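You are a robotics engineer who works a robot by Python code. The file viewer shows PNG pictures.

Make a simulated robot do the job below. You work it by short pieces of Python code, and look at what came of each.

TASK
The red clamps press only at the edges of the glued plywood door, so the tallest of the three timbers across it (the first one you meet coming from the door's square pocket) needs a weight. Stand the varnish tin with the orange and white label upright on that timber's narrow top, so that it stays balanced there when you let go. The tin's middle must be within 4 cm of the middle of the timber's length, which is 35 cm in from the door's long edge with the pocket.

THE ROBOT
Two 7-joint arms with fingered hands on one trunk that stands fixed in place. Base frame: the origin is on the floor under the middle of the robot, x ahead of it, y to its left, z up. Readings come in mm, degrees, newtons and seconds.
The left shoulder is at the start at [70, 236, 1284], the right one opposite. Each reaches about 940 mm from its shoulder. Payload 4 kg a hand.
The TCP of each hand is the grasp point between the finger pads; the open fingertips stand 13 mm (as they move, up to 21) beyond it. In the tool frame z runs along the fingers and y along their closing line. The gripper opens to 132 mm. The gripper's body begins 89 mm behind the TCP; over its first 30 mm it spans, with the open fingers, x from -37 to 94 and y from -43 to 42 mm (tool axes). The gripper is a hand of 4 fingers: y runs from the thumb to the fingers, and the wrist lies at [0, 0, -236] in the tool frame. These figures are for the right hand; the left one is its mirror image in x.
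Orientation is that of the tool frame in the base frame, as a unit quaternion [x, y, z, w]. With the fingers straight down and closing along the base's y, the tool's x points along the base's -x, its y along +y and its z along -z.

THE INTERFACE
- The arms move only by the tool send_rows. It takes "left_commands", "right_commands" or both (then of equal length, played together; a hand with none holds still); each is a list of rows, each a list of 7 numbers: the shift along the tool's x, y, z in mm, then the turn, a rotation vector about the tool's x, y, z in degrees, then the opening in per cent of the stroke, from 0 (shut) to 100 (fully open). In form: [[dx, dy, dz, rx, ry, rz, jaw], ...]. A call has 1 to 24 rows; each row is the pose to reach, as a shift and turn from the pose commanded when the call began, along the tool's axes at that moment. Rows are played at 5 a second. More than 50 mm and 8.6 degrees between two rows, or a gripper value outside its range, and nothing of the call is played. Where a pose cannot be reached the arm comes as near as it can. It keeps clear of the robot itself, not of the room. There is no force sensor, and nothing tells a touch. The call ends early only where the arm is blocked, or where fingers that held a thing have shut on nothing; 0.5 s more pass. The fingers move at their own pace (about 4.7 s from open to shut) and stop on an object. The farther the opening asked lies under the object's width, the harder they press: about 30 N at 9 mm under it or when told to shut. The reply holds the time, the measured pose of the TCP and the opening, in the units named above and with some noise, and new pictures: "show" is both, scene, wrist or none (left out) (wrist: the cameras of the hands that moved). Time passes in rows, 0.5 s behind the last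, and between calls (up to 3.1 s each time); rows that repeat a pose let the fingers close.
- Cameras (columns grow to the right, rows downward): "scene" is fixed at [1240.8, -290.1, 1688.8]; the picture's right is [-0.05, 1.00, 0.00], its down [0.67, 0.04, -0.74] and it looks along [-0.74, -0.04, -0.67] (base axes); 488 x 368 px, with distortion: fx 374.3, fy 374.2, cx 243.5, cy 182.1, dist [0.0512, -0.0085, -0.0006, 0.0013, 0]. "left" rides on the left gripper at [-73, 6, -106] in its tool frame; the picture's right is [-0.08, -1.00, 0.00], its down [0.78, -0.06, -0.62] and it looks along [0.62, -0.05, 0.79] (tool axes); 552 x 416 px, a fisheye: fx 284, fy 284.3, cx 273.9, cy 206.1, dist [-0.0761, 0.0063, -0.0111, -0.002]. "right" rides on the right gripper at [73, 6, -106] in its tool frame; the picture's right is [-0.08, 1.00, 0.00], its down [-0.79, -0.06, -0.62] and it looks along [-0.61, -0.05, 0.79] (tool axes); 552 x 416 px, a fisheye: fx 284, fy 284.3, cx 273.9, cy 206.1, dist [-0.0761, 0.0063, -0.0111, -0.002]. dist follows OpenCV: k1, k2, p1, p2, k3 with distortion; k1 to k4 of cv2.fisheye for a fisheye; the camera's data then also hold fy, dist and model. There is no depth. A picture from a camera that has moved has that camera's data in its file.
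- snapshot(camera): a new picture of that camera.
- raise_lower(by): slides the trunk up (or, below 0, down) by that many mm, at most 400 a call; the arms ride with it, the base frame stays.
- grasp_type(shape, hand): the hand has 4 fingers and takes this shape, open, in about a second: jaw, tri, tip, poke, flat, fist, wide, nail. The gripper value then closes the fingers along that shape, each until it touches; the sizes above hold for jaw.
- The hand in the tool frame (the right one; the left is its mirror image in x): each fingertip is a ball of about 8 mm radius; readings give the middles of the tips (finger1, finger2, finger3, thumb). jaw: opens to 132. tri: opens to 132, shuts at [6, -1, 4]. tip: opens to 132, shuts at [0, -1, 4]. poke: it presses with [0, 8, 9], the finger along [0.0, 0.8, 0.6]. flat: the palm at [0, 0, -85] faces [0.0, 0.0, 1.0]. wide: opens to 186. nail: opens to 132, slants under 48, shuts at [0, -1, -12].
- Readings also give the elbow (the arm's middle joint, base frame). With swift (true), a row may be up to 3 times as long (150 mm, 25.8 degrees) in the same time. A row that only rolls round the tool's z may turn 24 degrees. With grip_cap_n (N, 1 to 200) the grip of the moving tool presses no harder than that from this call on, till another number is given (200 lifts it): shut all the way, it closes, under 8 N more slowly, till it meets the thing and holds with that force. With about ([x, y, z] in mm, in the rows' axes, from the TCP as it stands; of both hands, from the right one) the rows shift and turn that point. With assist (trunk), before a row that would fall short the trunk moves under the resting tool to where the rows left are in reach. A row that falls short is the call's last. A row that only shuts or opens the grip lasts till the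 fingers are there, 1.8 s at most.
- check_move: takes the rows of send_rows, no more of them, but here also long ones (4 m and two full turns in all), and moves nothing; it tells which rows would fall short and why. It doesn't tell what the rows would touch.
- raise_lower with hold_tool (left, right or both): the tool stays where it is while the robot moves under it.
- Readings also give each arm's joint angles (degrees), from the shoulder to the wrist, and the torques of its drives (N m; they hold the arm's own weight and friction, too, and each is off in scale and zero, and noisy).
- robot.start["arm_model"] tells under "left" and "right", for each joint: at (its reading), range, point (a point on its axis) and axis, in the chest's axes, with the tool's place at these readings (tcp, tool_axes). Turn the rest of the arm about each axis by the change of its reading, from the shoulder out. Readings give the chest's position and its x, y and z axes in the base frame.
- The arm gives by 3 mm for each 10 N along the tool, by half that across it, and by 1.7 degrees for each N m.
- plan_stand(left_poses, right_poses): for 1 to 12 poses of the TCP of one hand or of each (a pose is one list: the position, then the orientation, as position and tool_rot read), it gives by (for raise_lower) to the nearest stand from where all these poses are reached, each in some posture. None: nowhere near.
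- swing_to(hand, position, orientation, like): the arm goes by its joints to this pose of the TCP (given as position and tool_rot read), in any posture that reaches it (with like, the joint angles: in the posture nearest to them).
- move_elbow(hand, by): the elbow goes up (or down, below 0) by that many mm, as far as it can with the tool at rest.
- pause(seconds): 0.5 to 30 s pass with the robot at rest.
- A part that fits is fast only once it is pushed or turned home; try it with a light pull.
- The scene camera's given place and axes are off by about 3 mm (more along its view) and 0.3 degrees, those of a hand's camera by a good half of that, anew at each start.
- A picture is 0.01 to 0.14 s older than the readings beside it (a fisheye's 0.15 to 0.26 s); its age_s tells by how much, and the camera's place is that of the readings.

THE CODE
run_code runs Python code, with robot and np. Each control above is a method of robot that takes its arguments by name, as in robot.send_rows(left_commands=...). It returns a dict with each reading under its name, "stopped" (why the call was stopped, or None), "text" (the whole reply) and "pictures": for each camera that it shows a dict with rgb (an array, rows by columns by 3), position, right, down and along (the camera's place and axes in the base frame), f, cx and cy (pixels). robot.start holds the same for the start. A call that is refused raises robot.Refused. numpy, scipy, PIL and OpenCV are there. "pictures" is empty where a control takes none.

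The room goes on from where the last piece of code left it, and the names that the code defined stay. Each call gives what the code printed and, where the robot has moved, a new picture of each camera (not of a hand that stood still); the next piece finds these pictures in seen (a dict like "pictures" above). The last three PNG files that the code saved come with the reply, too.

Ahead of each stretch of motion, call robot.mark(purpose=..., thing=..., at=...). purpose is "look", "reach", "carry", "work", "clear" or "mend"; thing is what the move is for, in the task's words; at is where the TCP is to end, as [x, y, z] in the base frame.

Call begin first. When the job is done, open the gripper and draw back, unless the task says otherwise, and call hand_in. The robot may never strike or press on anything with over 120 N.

Request:
begin()

```text
The code runs in /workdir/runs/start0.
t: 0.0
left_position: [410.3, -13.6, 1298.7]
left_tool_rot: [0.0, 1.0, 0.001, -0.001]
left_gripper_width: 131.6
left_shape: jaw
left_fingertips: [[-23.0, 74.0, 4.8], [0.3, 73.7, 4.8], [23.4, 73.5, 4.6], [-0.4, -75.2, 4.0]]
left_joint angles: [146.9, 7.6, -102.3, 93.6, -83.7, 55.9, -97.1]
left_joint torques: [14.09, 5.41, 3.82, -4.54, 0.04, -0.11, -0.15]
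left_elbow: [266.7, 251.2, 1571.8]
right_position: [331.4, -355.0, 1317.2]
right_tool_rot: [0.0, 1.0, 0.0, 0.0]
right_gripper_width: 132.0
right_shape: jaw
right_fingertips: [[23.1, 73.5, 5.1], [0.4, 74.0, 4.8], [-23.2, 74.9, 4.7], [-0.3, -75.3, 4.4]]
right_joint angles: [12.8, 146.2, 17.6, 118.2, -83.0, 63.0, 35.3]
right_joint torques: [3.72, 7.34, 3.89, -9.38, -0.03, 0.02, 0.04]
right_elbow: [34.7, -421.0, 1578.4]
trunk travel left (down, up): [-763.0, 177.0]
chest position: [2.5, -1.9, 1283.0]
chest axes: [[1.0, 0.0, -0.0021], [0.0, 1.0, 0.0012], [0.0021, -0.0012, 1.0]]
at 0 s; pictures: scene, right, left
```

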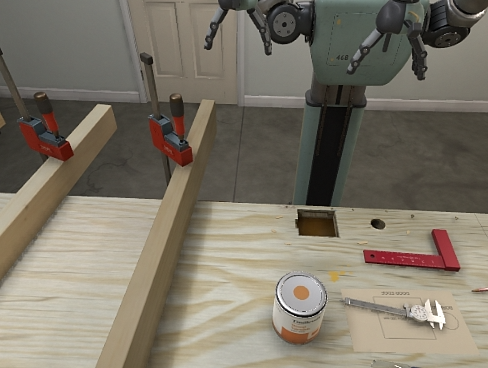

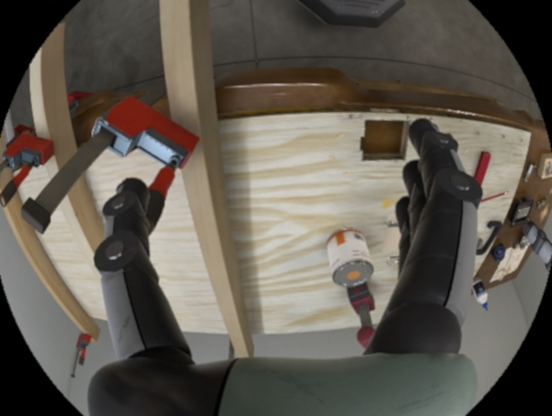

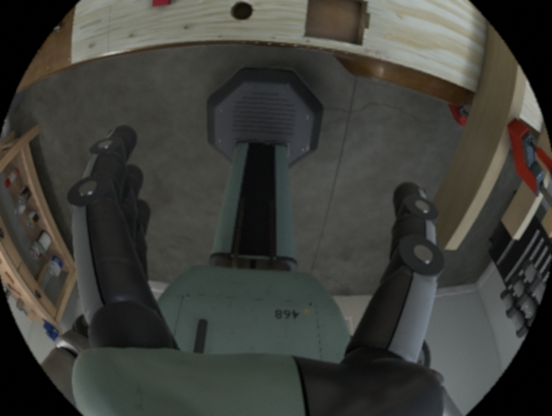

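```python
import numpy as np, cv2
from PIL import Image
S=robot.start
print(S.keys())
for k,p in S['pictures'].items():
    print(k,{a:b for a,b in p.items() if a!='rgb'})
    Image.fromarray(np.array(p['rgb'],dtype=np.uint8)).resize((p['rgb'].shape[1]*3,p['rgb'].shape[0]*3),Image.BICUBIC).save(f's_{k}.png')
print(S['arm_model'])
```

```text
dict_keys(['stopped', 'text', 't', 'left_position', 'left_tool_rot', 'left_gripper_width', 'left_shape', 'left_fingertips', 'left_joint angles', 'left_joint torques', 'left_elbow', 'right_position', 'right_tool_rot', 'right_gripper_width', 'right_shape', 'right_fingertips', 'right_joint angles', 'right_joint torques', 'right_elbow', 'trunk travel left (down, up)', 'chest position', 'chest axes', 'pictures', 'arm_model'])
scene {'position': array([1240.8, -290.1, 1688.8]), 'right': array([-0.0549,  0.9985,  0.    ]), 'down': array([ 0.6714,  0.0369, -0.7402]), 'along': array([-0.7391, -0.0406, -0.6724]), 'f': 374.3, 'cx': 243.5, 'cy': 182.1, 'fy': 374.2, 'dist': array([ 0.0512, -0.0085, -0.0006,  0.0013,  0.    ]), 'model': 'radial', 'age_s': 0.051}
right {'position': array([ 256.6, -349.3, 1424. ]), 'right': array([7.530e-02, 9.972e-01, 5.000e-04]), 'down': array([ 0.7851, -0.0597,  0.6165]), 'along': array([ 0.6147, -0.046 , -0.7875]), 'f': 284.0, 'cx': 273.9, 'cy': 206.1, 'fy': 284.3, 'dist': array([-0.0761,  0.0063, -0.0111, -0.002 ]), 'model': 'fisheye', 'age_s': 0.168}
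left {'position': array([ 483.5,   -8.5, 1405.1]), 'right': array([ 7.79e-02, -9.97e-01, -9.00e-04]), 'down': array([-0.7832, -0.0617,  0.6186]), 'along': array([-0.6168, -0.0474, -0.7857]), 'f': 284.0, 'cx': 273.9, 'cy': 206.1, 'fy': 284.3, 'dist': array([-0.0761,  0.0063, -0.0111, -0.002 ]), 'model': 'fisheye', 'age_s': 0.196}
{'left': {'at': [146.93, 7.58, -102.32, 93.64, -83.67, 55.94, -97.14], 'range': [[-66.0, 170.0], [-23.0, 147.0], [-147.0, 147.0], [2.0, 144.0], [-84.0, 84.0], [-115.0, 115.0], [-172.0, 172.0]], 'point': [[67.2, 163.8, 0.2], [67.2, 237.1, 0.1], [123.4, 250.9, 86.8], [262.3, 252.8, 288.8], [339.8, -18.1, 298.2], [404.4, -10.1, 254.4], [404.5, -10.2, 199.4]], 'axis': [[0.0, -1.0, 0.0012], [-0.8392, 0.0007, 0.5438], [-0.5391, -0.1329, -0.8317], [0.8046, 0.2109, -0.5552], [-0.5538, -0.0712, -0.8296], [-0.1244, 0.9922, -0.0021], [-0.0023, 0.0018, 1.0]], 'slides': [False, False, False, False, False, False, False], 'tcp': [404.9, -10.5, 18.0], 'tool_axes': [[-1.0, -0.0001, -0.0023], [-0.0001, 1.0, -0.0018], [0.0023, -0.0018, -1.0]]}, 'right': {'at': [12.76, 146.22, 17.55, 118.23, -82.96, 62.98, 35.25], 'range': [[-66.0, 170.0], [-23.0, 147.0], [-147.0, 147.0], [2.0, 144.0], [-84.0, 84.0], [-115.0, 115.0], [-172.0, 172.0]], 'point': [[67.2, -160.7, 0.6], [67.2, -234.0, 0.7], [47.9, -291.8, 85.2], [30.9, -418.9, 294.2], [283.8, -295.0, 307.5], [324.3, -352.1, 272.0], [324.5, -352.1, 217.0]], 'axis': [[0.0, -1.0, 0.0012], [-0.9748, -0.0003, -0.223], [-0.1853, -0.555, 0.811], [-0.4122, 0.7931, 0.4486], [0.2586, -0.3702, 0.8922], [0.8165, 0.5773, 0.0029], [0.004, -0.0007, -1.0]], 'slides': [False, False, False, False, False, False, False], 'tcp': [325.2, -352.2, 35.7], 'tool_axes': [[-1.0, -0.0002, -0.004], [-0.0002, 1.0, -0.0007], [0.004, -0.0007, -1.0]]}}
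at 0 s; pictures: s_scene.png, s_right.png, s_left.png
```

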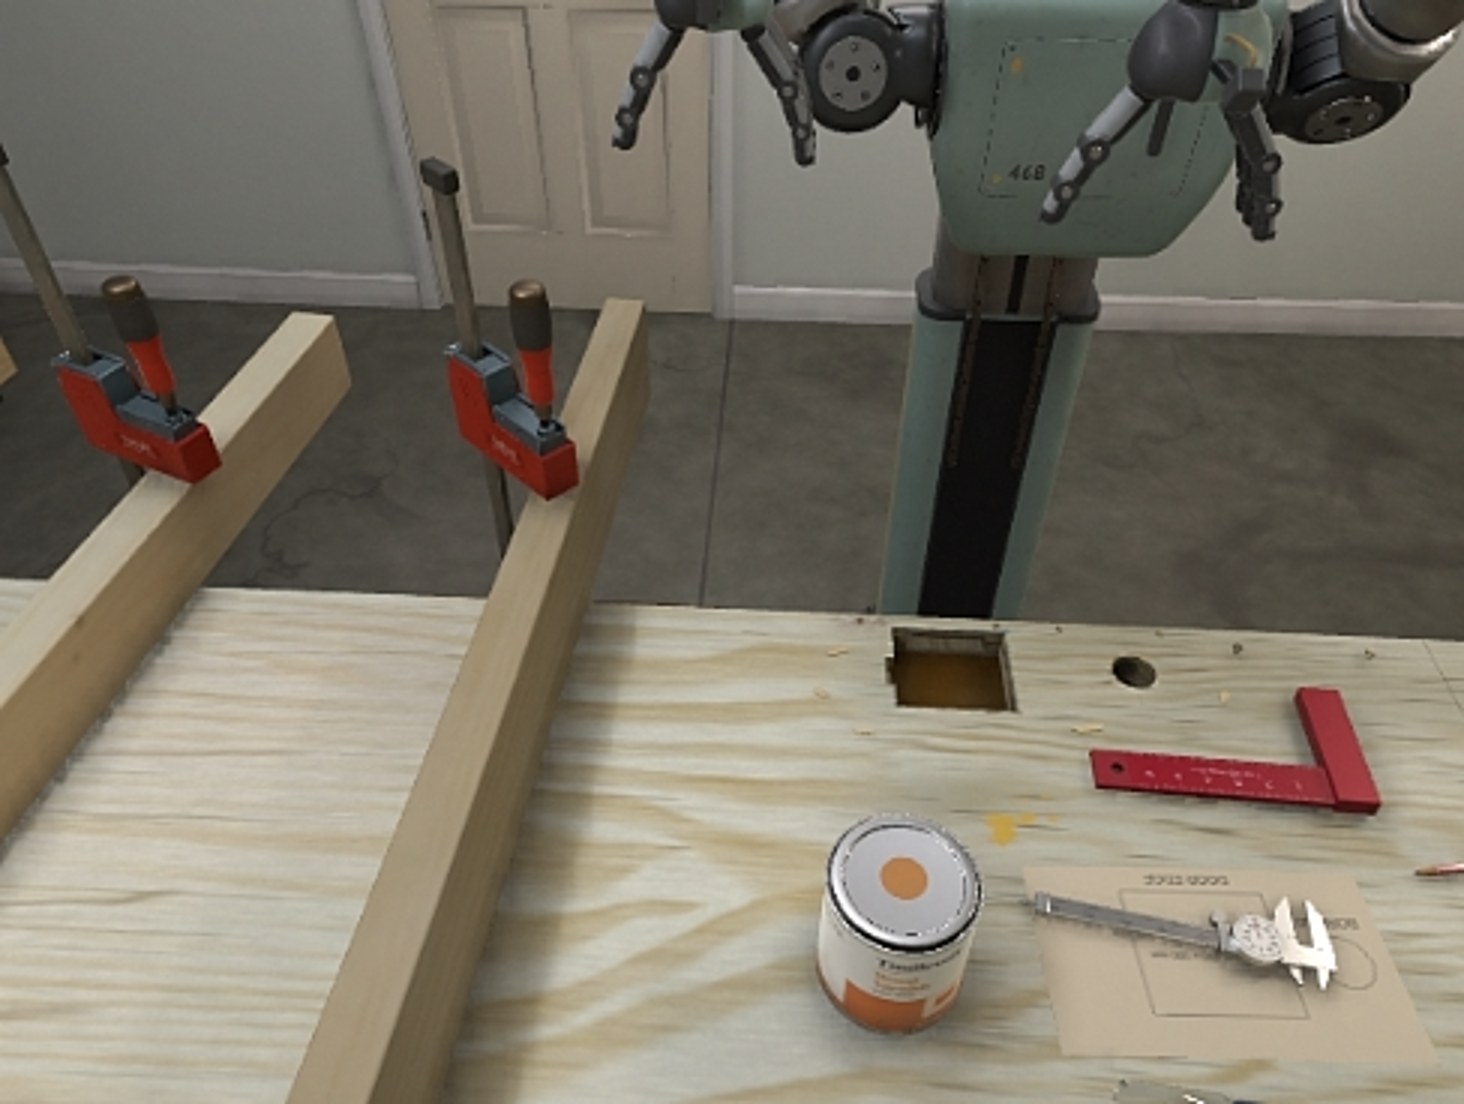

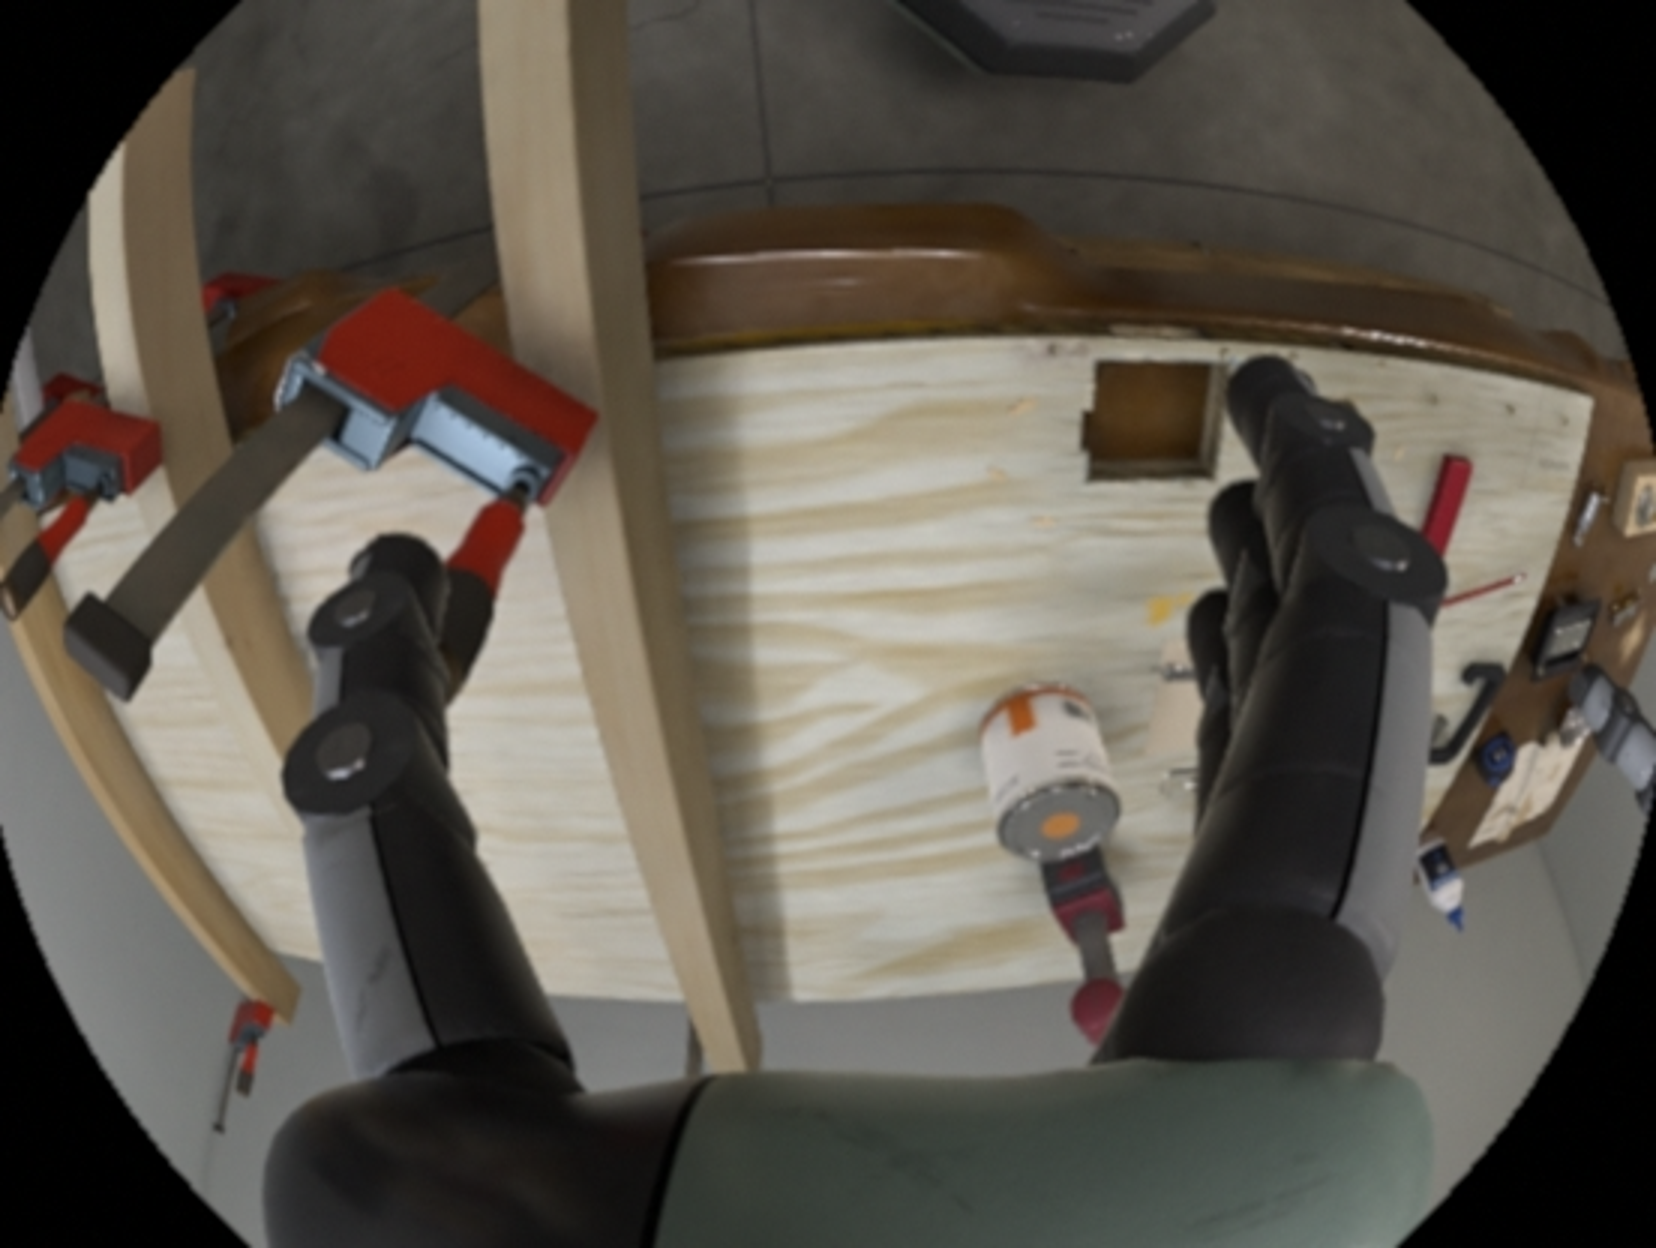

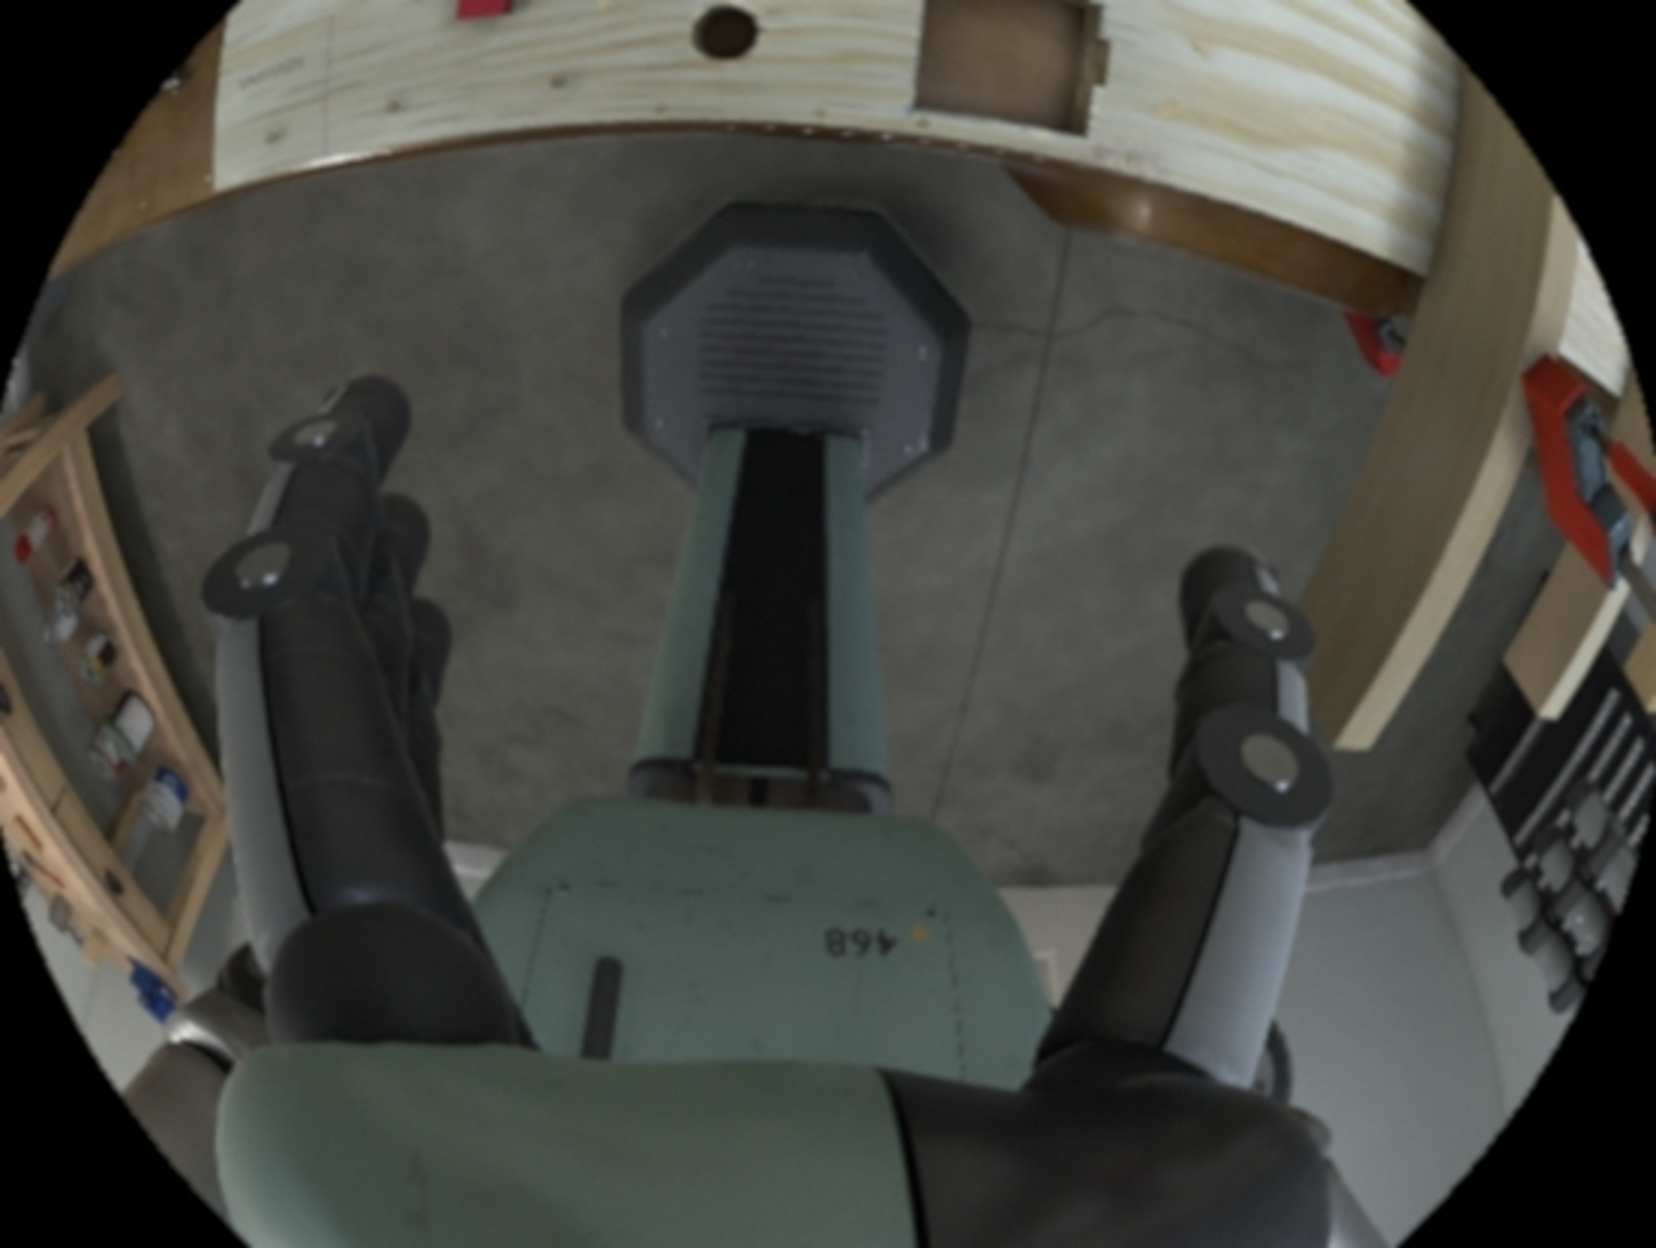

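```python
from scipy.spatial.transform import Rotation as Rot
from scipy.optimize import least_squares
def Kof(p): return np.array([[p['f'],0,p['cx']],[0,p['fy'],p['cy']],[0,0,1.]])
def Rof(p):
    R=np.array([p['right'],p['down'],p['along']],float)
    u,s,vt=np.linalg.svd(R); return u@vt
def ray(p,uv):
    uv=np.array(uv,float).reshape(-1,1,2)
    if p['model']=='fisheye':
        n=cv2.fisheye.undistortPoints(uv,Kof(p),np.array(p['dist'],float))
    else:
        n=cv2.undistortPoints(uv,Kof(p),np.array(p['dist'],float))
    n=n.reshape(-1,2); d=np.c_[n,np.ones(len(n))]@Rof(p)
    d/=np.linalg.norm(d,axis=1)[:,None]
    return d if len(d)>1 else d[0]
def proj(p,X):
    X=np.array(X,float).reshape(-1,3)
    c=(X-p['position'])@Rof(p).T
    if p['model']=='fisheye':
        r=np.hypot(c[:,0],c[:,1]); th=np.arctan2(r,c[:,2]); k=p['dist']
        td=th*(1+k[0]*th**2+k[1]*th**4+k[2]*th**6+k[3]*th**8)
        uv=np.c_[p['f']*td*c[:,0]/np.maximum(r,1e-9)+p['cx'],p['fy']*td*c[:,1]/np.maximum(r,1e-9)+p['cy']]
    else:
        uv=cv2.projectPoints(c,np.zeros(3),np.zeros(3),Kof(p),np.array(p['dist'],float))[0].reshape(-1,2)
    return uv if len(uv)>1 else uv[0]
def onz(p,uv,z):
    d=ray(p,uv); 
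    if d.ndim==1: return p['position']+d*(z-p['position'][2])/d[2]
    return p['position']+d*((z-p['position'][2])/d[:,2])[:,None]
def tri(obs):
    A=np.zeros((3,3));b=np.zeros(3)
    for p,uv in obs:
        d=ray(p,uv);M=np.eye(3)-np.outer(d,d);A+=M;b+=M@p['position']
    X=np.linalg.solve(A,b)
    return X,[np.round(proj(p,X)-np.array(uv),1) for p,uv in obs]
def avgshot(cam,n=8):
    ps=[robot.snapshot(camera=cam)['pictures'][cam] for i in range(n)]
    q=dict(ps[0]); q['rgb']=np.mean([np.array(p['rgb'],float) for p in ps],0)
    for k in ['position','right','down','along']: q[k]=np.mean([p[k] for p in ps],0)
    return q
def crop(p,x0,y0,x1,y1,s,name,pts=None,lines=None,grid=True,gain=1):
    im=np.clip(np.array(p['rgb'],float)*gain,0,255).astype(np.uint8)[y0:y1,x0:x1]
    im=cv2.resize(im,None,fx=s,fy=s,interpolation=cv2.INTER_CUBIC)
    T=lambda u,v:(int(round((u-x0+.5)*s-.5)),int(round((v-y0+.5)*s-.5)))
    if grid:
        for u in range((x0//10+1)*10,x1,10):
            cv2.line(im,(T(u,0)[0],0),(T(u,0)[0],8),(0,255,255),1); cv2.putText(im,str(u),(T(u,0)[0]-12,20),0,.4,(0,255,255),1)
        for v in range((y0//10+1)*10,y1,10):
            cv2.line(im,(0,T(0,v)[1]),(8,T(0,v)[1]),(0,255,255),1); cv2.putText(im,str(v),(10,T(0,v)[1]+4),0,.4,(0,255,255),1)
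        for u in range((x0//10+1)*10,x1,10):
            for v in range((y0//10+1)*10,y1,10): cv2.circle(im,T(u,v),1,(0,200,255),-1)
    if pts is not None:
        for u,v in np.array(pts).reshape(-1,2): cv2.circle(im,T(u,v),2,(255,0,255),-1)
    if lines is not None:
        for L in lines: cv2.polylines(im,[np.array([T(u,v) for u,v in L],np.int32)],False,(0,255,0),1,cv2.LINE_AA)
    Image.fromarray(im).save(name)
sc0=avgshot('scene'); r0=avgshot('right'); l0=avgshot('left')
f3=lambda u,v:((u+.5)/3-.5,(v+.5)/3-.5)
print('dot',tri([(sc0,f3(903,878)),(r0,f3(1060,825))]))
print('pocket',tri([(sc0,f3(892,628)),(r0,f3(1096,361)),(l0,f3(1087,135))]))
print('pocket2',tri([(sc0,f3(897,706)),(r0,f3(1086,480))]))
print('pocket3',tri([(sc0,f3(1018,712)),(r0,f3(1216,478))]))
print('hole',tri([(sc0,f3(1134,672)),(l0,f3(726,32))]))
print('yellow',tri([(sc0,f3(1002,828)),(r0,f3(1159,610))]))
print('timber end',tri([(sc0,f3(642,301)),(l0,f3(1335,748))]),tri([(sc0,f3(607,298)),(l0,f3(1370,749))]))
crop(sc0,255,255,345,355,10,'a.png'); crop(r0,310,215,390,300,11,'b.png'); crop(sc0,80,90,230,368,4,'c.png')
```

```text
dot (array([ 816.02586817, -194.94627828, 1003.34351234]), [array([ 0.6, -0.1]), array([-0.5,  0. ])])
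pocket (array([ 465.06013358, -173.50771619,  883.03830724]), [array([0.2, 0.1]), array([-0. , -0.1]), array([0.3, 0.1])])
pocket2 (array([ 562.72400091, -174.12479603,  881.56364394]), [array([ 0.1, -0. ]), array([-0.1,  0. ])])
pocket3 (array([562.7926561 , -63.1436491 , 881.54156712]), [array([ 0.4, -0.2]), array([-0.5, -0. ])])
hole (array([507.05333638,  51.17687842, 880.54985324]), [array([-0., -0.]), array([-0., -0.])])
yellow (array([690.16030083, -94.38281059, 883.54851447]), [array([ 0.3, -0.1]), array([-0.2, -0. ])])
timber end (array([  76.53393357, -459.28569942, 1014.55478088]), [array([0., 0.]), array([0., 0.])]) (array([  77.62982373, -500.17829873, 1017.81486094]), [array([0., 0.]), array([0., 0.])])
at 0 s; pictures: a.png, b.png, c.png
```

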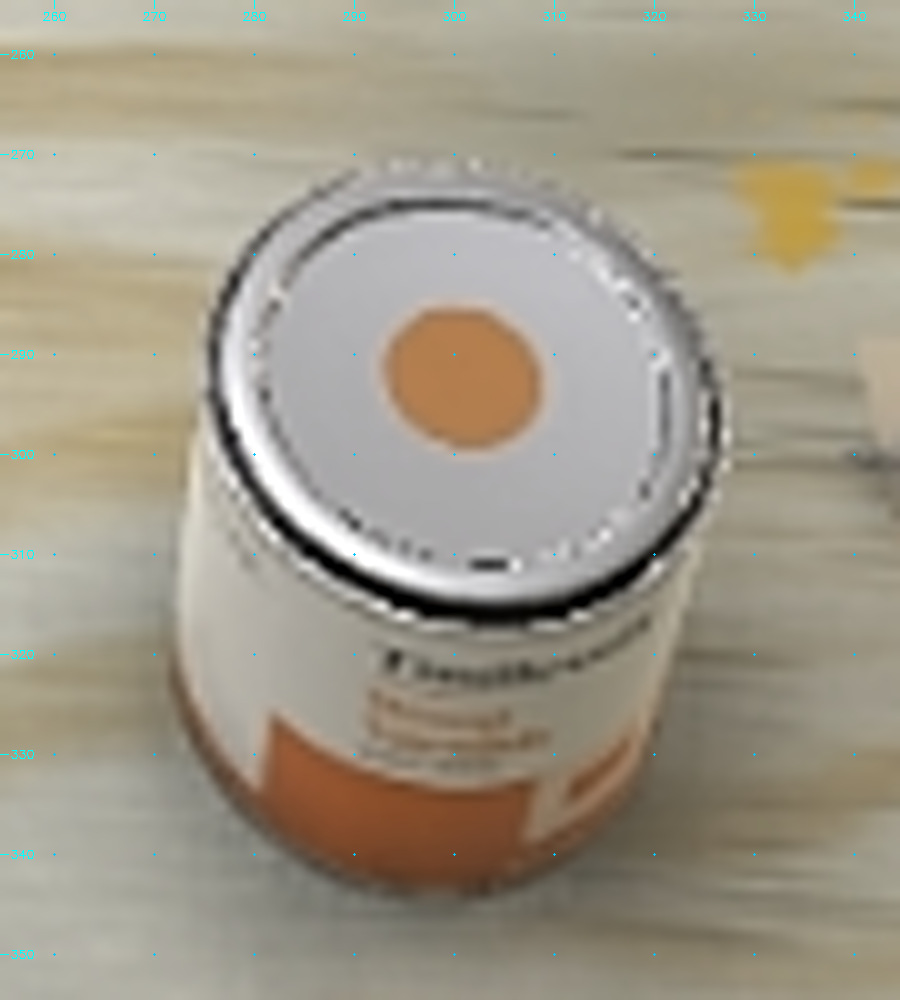

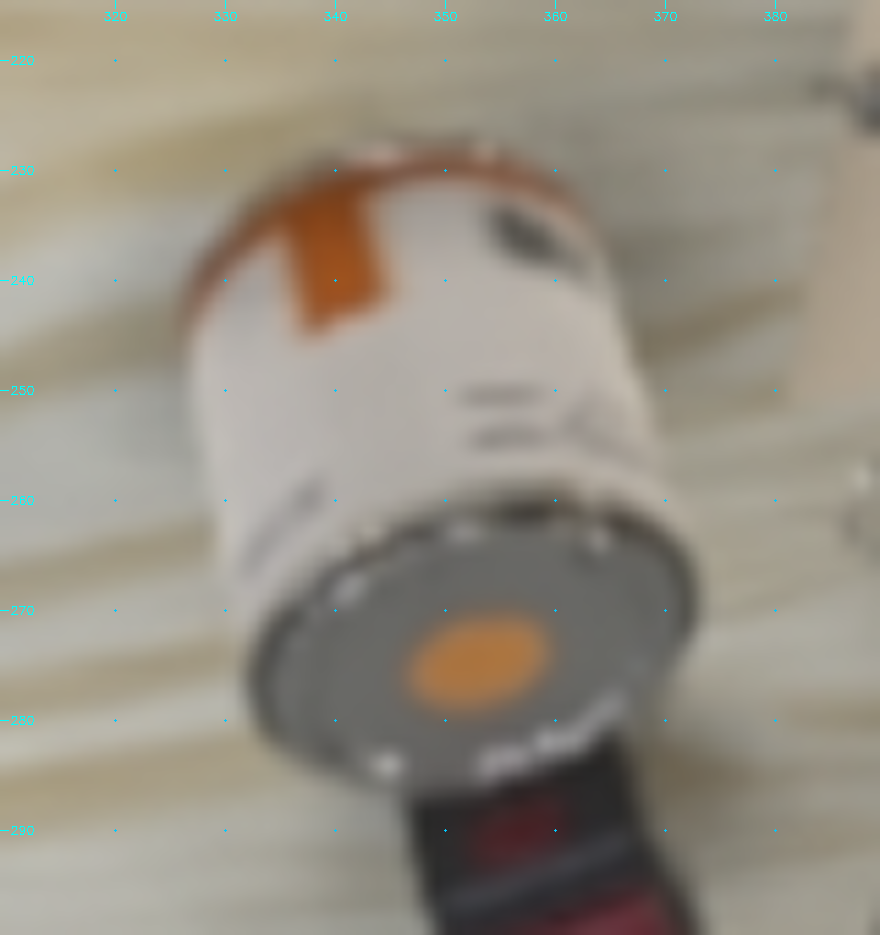

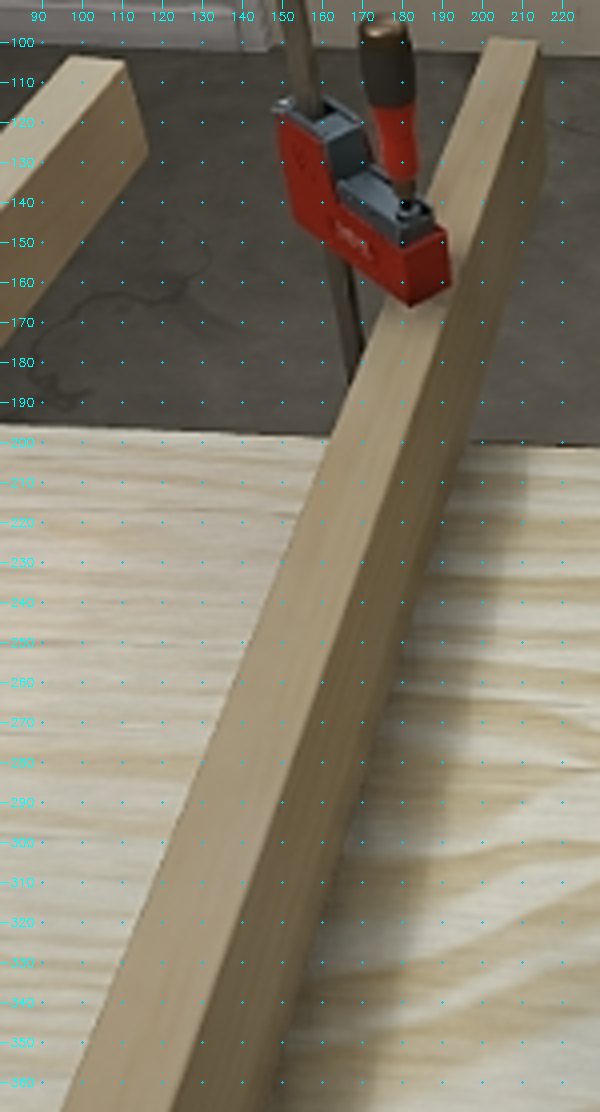

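```python
from scipy.ndimage import map_coordinates, gaussian_filter1d
def edge_pts(p,uvs,half=3,chan=None):
    # refine along normals
    uvs=np.array(uvs,float); t=np.gradient(uvs,axis=0); t/=np.linalg.norm(t,axis=1)[:,None]; n=np.c_[-t[:,1],t[:,0]]
    s=np.arange(-half-2,half+2.01,.1); out=[];st=[]
    for q,tt,nn in zip(uvs,t,n):
        prof=0
        for o in (-2,-1,0,1,2):
            P=q+o*tt+s[:,None]*nn
            prof=prof+np.stack([map_coordinates(np.array(p['rgb'],float)[...,c],[P[:,1],P[:,0]],order=1,mode='nearest') for c in range(3)],1)/5
        g=np.linalg.norm(gaussian_filter1d(prof,6,axis=0,order=1),axis=1)
        g[np.abs(s)>half]=0
        i=g.argmax(); out.append(q+s[i]*nn); st.append(g[i]*10)
    return np.array(out),np.array(st)
def interp(pts,n):
    pts=np.array(pts,float); c=np.polyfit(pts[:,1],pts[:,0],min(2,len(pts)-1)); v=np.linspace(pts[0,1],pts[-1,1],n); return np.c_[np.polyval(c,v),v]
sL,_=edge_pts(sc0,interp([f3(487,600),f3(289,1095)],20)); sR,_=edge_pts(sc0,interp([f3(570,520),f3(372,1095)],20))
sB,_=edge_pts(sc0,interp([f3(588,610),f3(442,1095)],20))
rL,_=edge_pts(r0,interp([f3(548,520),f3(610,760),f3(700,1055)],20)); rR,_=edge_pts(r0,interp([f3(570,20),f3(603,400),f3(665,730),f3(743,1055)],30))
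for z in (1005,1010,1015,1020):
    print(z)
    for nm,p,u in (('sL',sc0,sL),('rL',r0,rL),('sR',sc0,sR),('rR',r0,rR)):
        X=onz(p,u,z); c=np.polyfit(X[:,0]-800,X[:,1],1); print(' ',nm,np.round(c,4),np.round(np.std(np.polyval(c,X[:,0]-800)-X[:,1]),2),X[[0,-1],0].round())
X=onz(sc0,sB,882);print('base',np.polyfit(X[:,0]-800,X[:,1],1))
print('door edge',onz(sc0,[f3(10,578),f3(480,597),f3(600,602),f3(880,613),f3(1460,641)],882).round(1))
print('door edge r',onz(r0,[f3(660,363),f3(850,342),f3(1050,336),f3(1400,358)],882).round(1))
print('door far edge r',onz(r0,[f3(550,998),f3(680,1002),f3(850,1000),f3(1050,985)],882).round(1))
a=np.linspace(0,2*np.pi,73)
def circ(c,r,z): return np.c_[c[0]+r*np.cos(a),c[1]+r*np.sin(a),np.full(len(a),z)]
C=[circ((816,-195),54,1004),circ((816,-195),54,882)]
crop(sc0,255,255,345,355,10,'a.png',lines=[proj(sc0,c) for c in C]); crop(r0,310,215,390,300,11,'b.png',lines=[proj(r0,c) for c in C])
crop(r0,130,0,300,370,4,'c.png',pts=np.r_[rL,rR])
print('clamp bar top',tri([(sc0,f3(440,168)),(r0,f3(95,655))]),'handle',tri([(sc0,f3(528,285)),(r0,f3(440,690))]))
```

```text
1005
  sL [-6.250000e-02 -5.528356e+02] 0.12 [568. 977.]
  rL [-5.900000e-02 -5.519642e+02] 0.78 [ 496. 1286.]
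  sR [-6.270000e-02 -5.055222e+02] 0.12 [459. 975.]
  rR [-5.720000e-02 -5.037442e+02] 0.71 [ 206. 1287.]
1010
  sL [-6.250000e-02 -5.507129e+02] 0.12 [573. 979.]
  rL [-5.900000e-02 -5.499285e+02] 0.77 [ 493. 1273.]
  sR [-6.270000e-02 -5.037448e+02] 0.12 [465. 977.]
  rR [-5.72000e-02 -5.02272e+02] 0.7 [ 207. 1275.]
1015
  sL [-6.250000e-02 -5.485902e+02] 0.12 [578. 981.]
  rL [-5.900000e-02 -5.478927e+02] 0.76 [ 491. 1261.]
  sR [-6.270000e-02 -5.019674e+02] 0.12 [471. 979.]
  rR [-5.720000e-02 -5.007999e+02] 0.69 [ 207. 1263.]
1020
  sL [-6.250000e-02 -5.464675e+02] 0.12 [582. 983.]
  rL [-5.900000e-02 -5.458569e+02] 0.75 [ 488. 1249.]
  sR [-6.2700e-02 -5.0019e+02] 0.12 [477. 981.]
  rR [-5.720000e-02 -4.993278e+02] 0.69 [ 208. 1250.]
base [-7.61152433e-02 -5.02720587e+02]
door edge [[  441.3 -1071.5   882. ]
 [  443.2  -590.2   882. ]
 [  443.7  -467.4   882. ]
 [  443.7  -184.8   882. ]
 [  449.6   366.2   882. ]]
door edge r [[ 449.8 -475.1  882. ]
 [ 446.9 -345.1  882. ]
 [ 446.9 -207.8  882. ]
 [ 445.9  108.7  882. ]]
door far edge r [[1385.9 -855.6  882. ]
 [1372.7 -642.8  882. ]
 [1369.9 -394.   882. ]
 [1377.2 -102.3  882. ]]
clamp bar top (array([ 354.33776446, -580.35421632, 1293.98800823]), [array([-0.4, -0.6]), array([ 1.1, -0.7])]) handle (array([ 430.60025638, -497.59884954, 1229.20928345]), [array([1.1, 0.7]), array([-2.6,  1. ])])
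at 0 s; pictures: a.png, b.png, c.png
```

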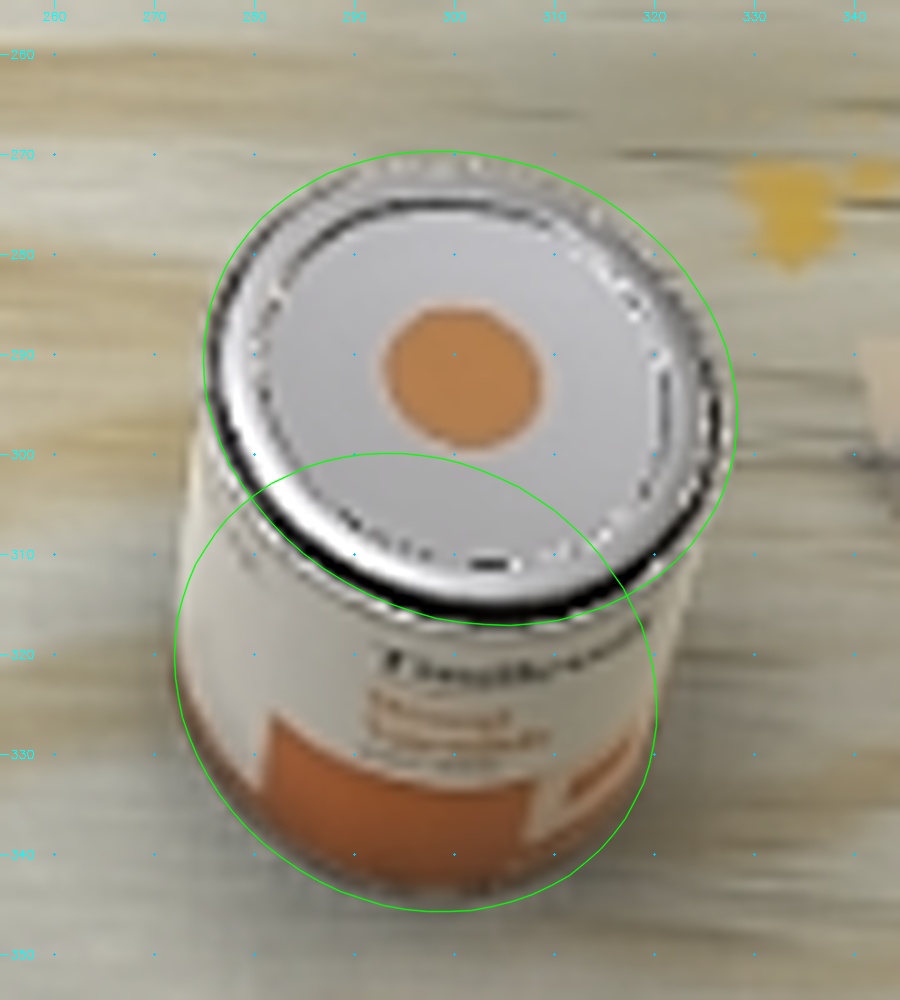

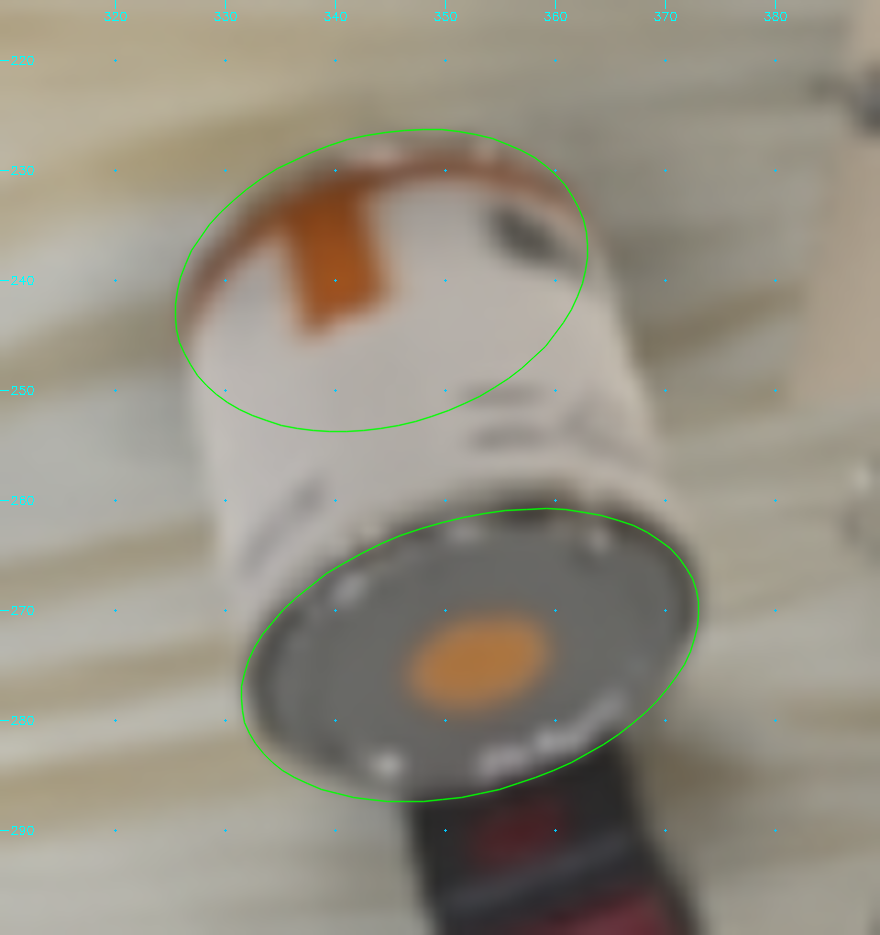

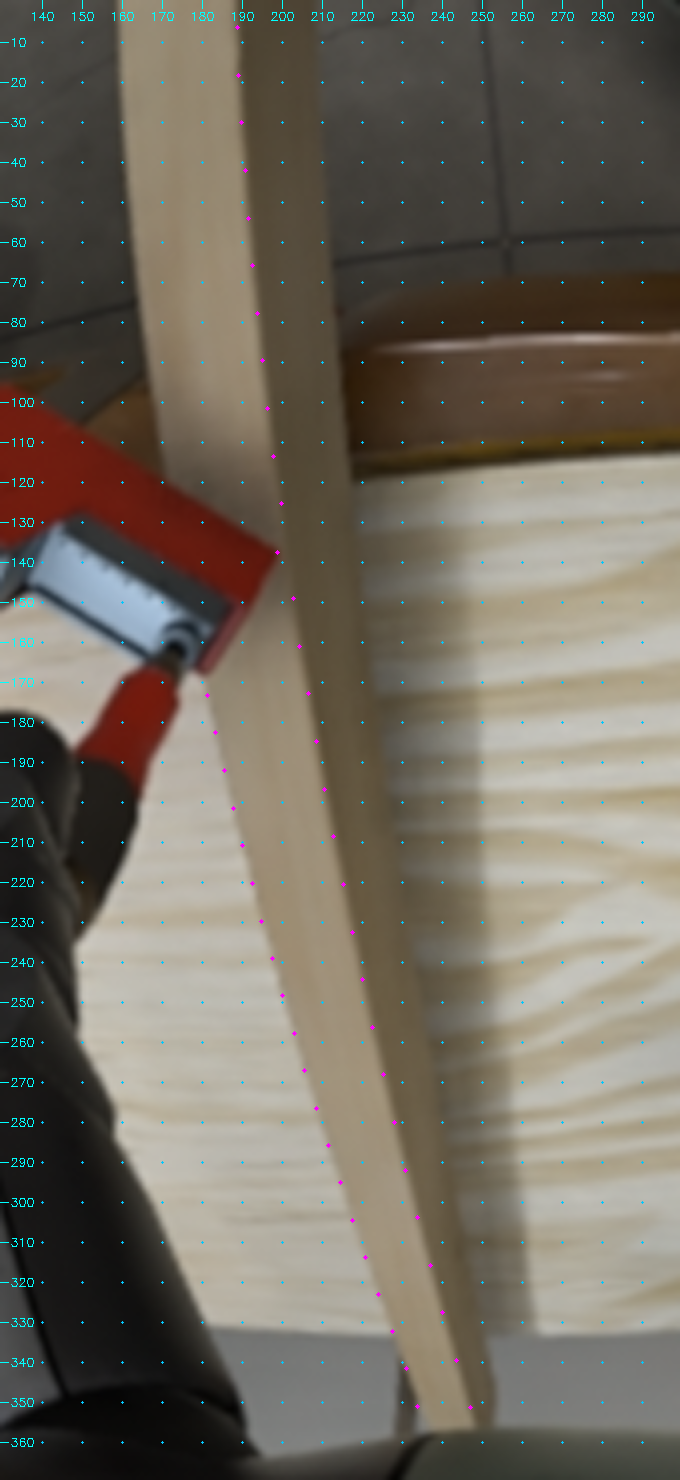

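```python
def pose(r,h='right'): return np.array(r[h+'_position'],float),Rot.from_quat(r[h+'_tool_rot']).as_matrix()
P0,R0=pose(S)
def on_toolx(p,uv,x,P,R):
    o=R.T@(p['position']-P); d=R.T@ray(p,uv); return (o+d*(x-o[0])/d[0]).round(1)
for uv in [(1328,420),(1380,550)]: print('f1',on_toolx(r0,f3(*uv),34,P0,R0))
for uv in [(352,605),(345,750)]: print('th',on_toolx(r0,f3(*uv),11,P0,R0))
crop(sc0,195,0,290,65,12,'a.png',gain=1.4); crop(sc0,335,0,440,90,10,'b.png',gain=1.4)
def ori(yaw,pitch):
    y,p=np.radians([yaw,pitch]); h=np.array([np.cos(y),np.sin(y),0]); z=np.cos(p)*h-np.sin(p)*np.array([0,0,1.]); Y=np.array([-np.sin(y),np.cos(y),0]); return np.c_[np.cross(Y,z),Y,z]
def row(Pa,Ra,P,R,j): return [*map(float,Ra.T@(np.array(P)-Pa)),*map(float,Rot.from_matrix(Ra.T@R).as_rotvec(degrees=True)),float(j)]
for pitch in (30,40,50,60):
    g=[816,-195,965];t=[796,-524,1100]
    r=robot.plan_stand(right_poses=[g+list(Rot.from_matrix(ori(0,pitch)).as_quat()),t+list(Rot.from_matrix(ori(-25,pitch)).as_quat())])
    print(pitch,r['text'])
    r=robot.check_move(right_commands=[row(P0,R0,[716,-195,1065],ori(0,pitch),100),row(P0,R0,g,ori(0,pitch),100),row(P0,R0,[816,-195,1140],ori(0,pitch),100),row(P0,R0,[796,-524,1140],ori(-25,pitch),100),row(P0,R0,t,ori(-25,pitch),100)])
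    print(r['text'])
crop(l0,430,10,552,270,5,'c.png',gain=1.3)
```

```text
f1 [ 34.   68.8 -18.8]
f1 [ 34.   58.  -48.8]
th [ 11.  -72.8 -14.3]
th [ 11.  -58.5 -45.6]
30 by: -100.0
right hand would fall short: row 2, 3 (row 2: joint 1, 2 at its end (1 is at the shoulder); short by 111.0 mm and 0.0 degrees; another posture of the arm reaches the last pose; with assist the robot looks for a place from which the rows are in reach)
right fingertips at the last pose, as now bent (base frame): [[819.0, -453.0, 1078.0], [829.0, -458.0, 1098.0], [840.0, -463.0, 1118.0], [766.0, -592.0, 1098.0]]
40 by: -100.0
right hand would fall short: row 2, 3 (row 2: joint 1, 2 at its end (1 is at the shoulder); short by 111.0 mm and 0.0 degrees; another posture of the arm reaches the last pose; with assist the robot looks for a place from which the rows are in reach)
right fingertips at the last pose, as now bent (base frame): [[816.0, -451.0, 1080.0], [829.0, -457.0, 1097.0], [842.0, -464.0, 1115.0], [765.0, -592.0, 1098.0]]
50 by: 0.0
right hand would fall short: row 2, 3, 4 (row 2: joint 1, 2 at its end (1 is at the shoulder); short by 126.0 mm and 0.0 degrees; another posture of the arm reaches the last pose; with assist the robot looks for a place from which the rows are in reach)
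right fingertips at the last pose, as now bent (base frame): [[813.0, -450.0, 1082.0], [828.0, -457.0, 1097.0], [844.0, -465.0, 1111.0], [765.0, -592.0, 1097.0]]
60 by: 0.0
right hand would fall short: row 1, 2, 3, 4, 5 (row 1: joint 1, 2 at its end (1 is at the shoulder); short by 14.0 mm and 1.0 degrees; another posture of the arm reaches the last pose; with assist the robot looks for a place from which the rows are in reach)
right fingertips at the last pose, as now bent (base frame): [[810.0, -448.0, 1085.0], [828.0, -457.0, 1096.0], [846.0, -465.0, 1108.0], [764.0, -592.0, 1097.0]]
at 0 s; pictures: scene, a.png, b.png, c.png
```

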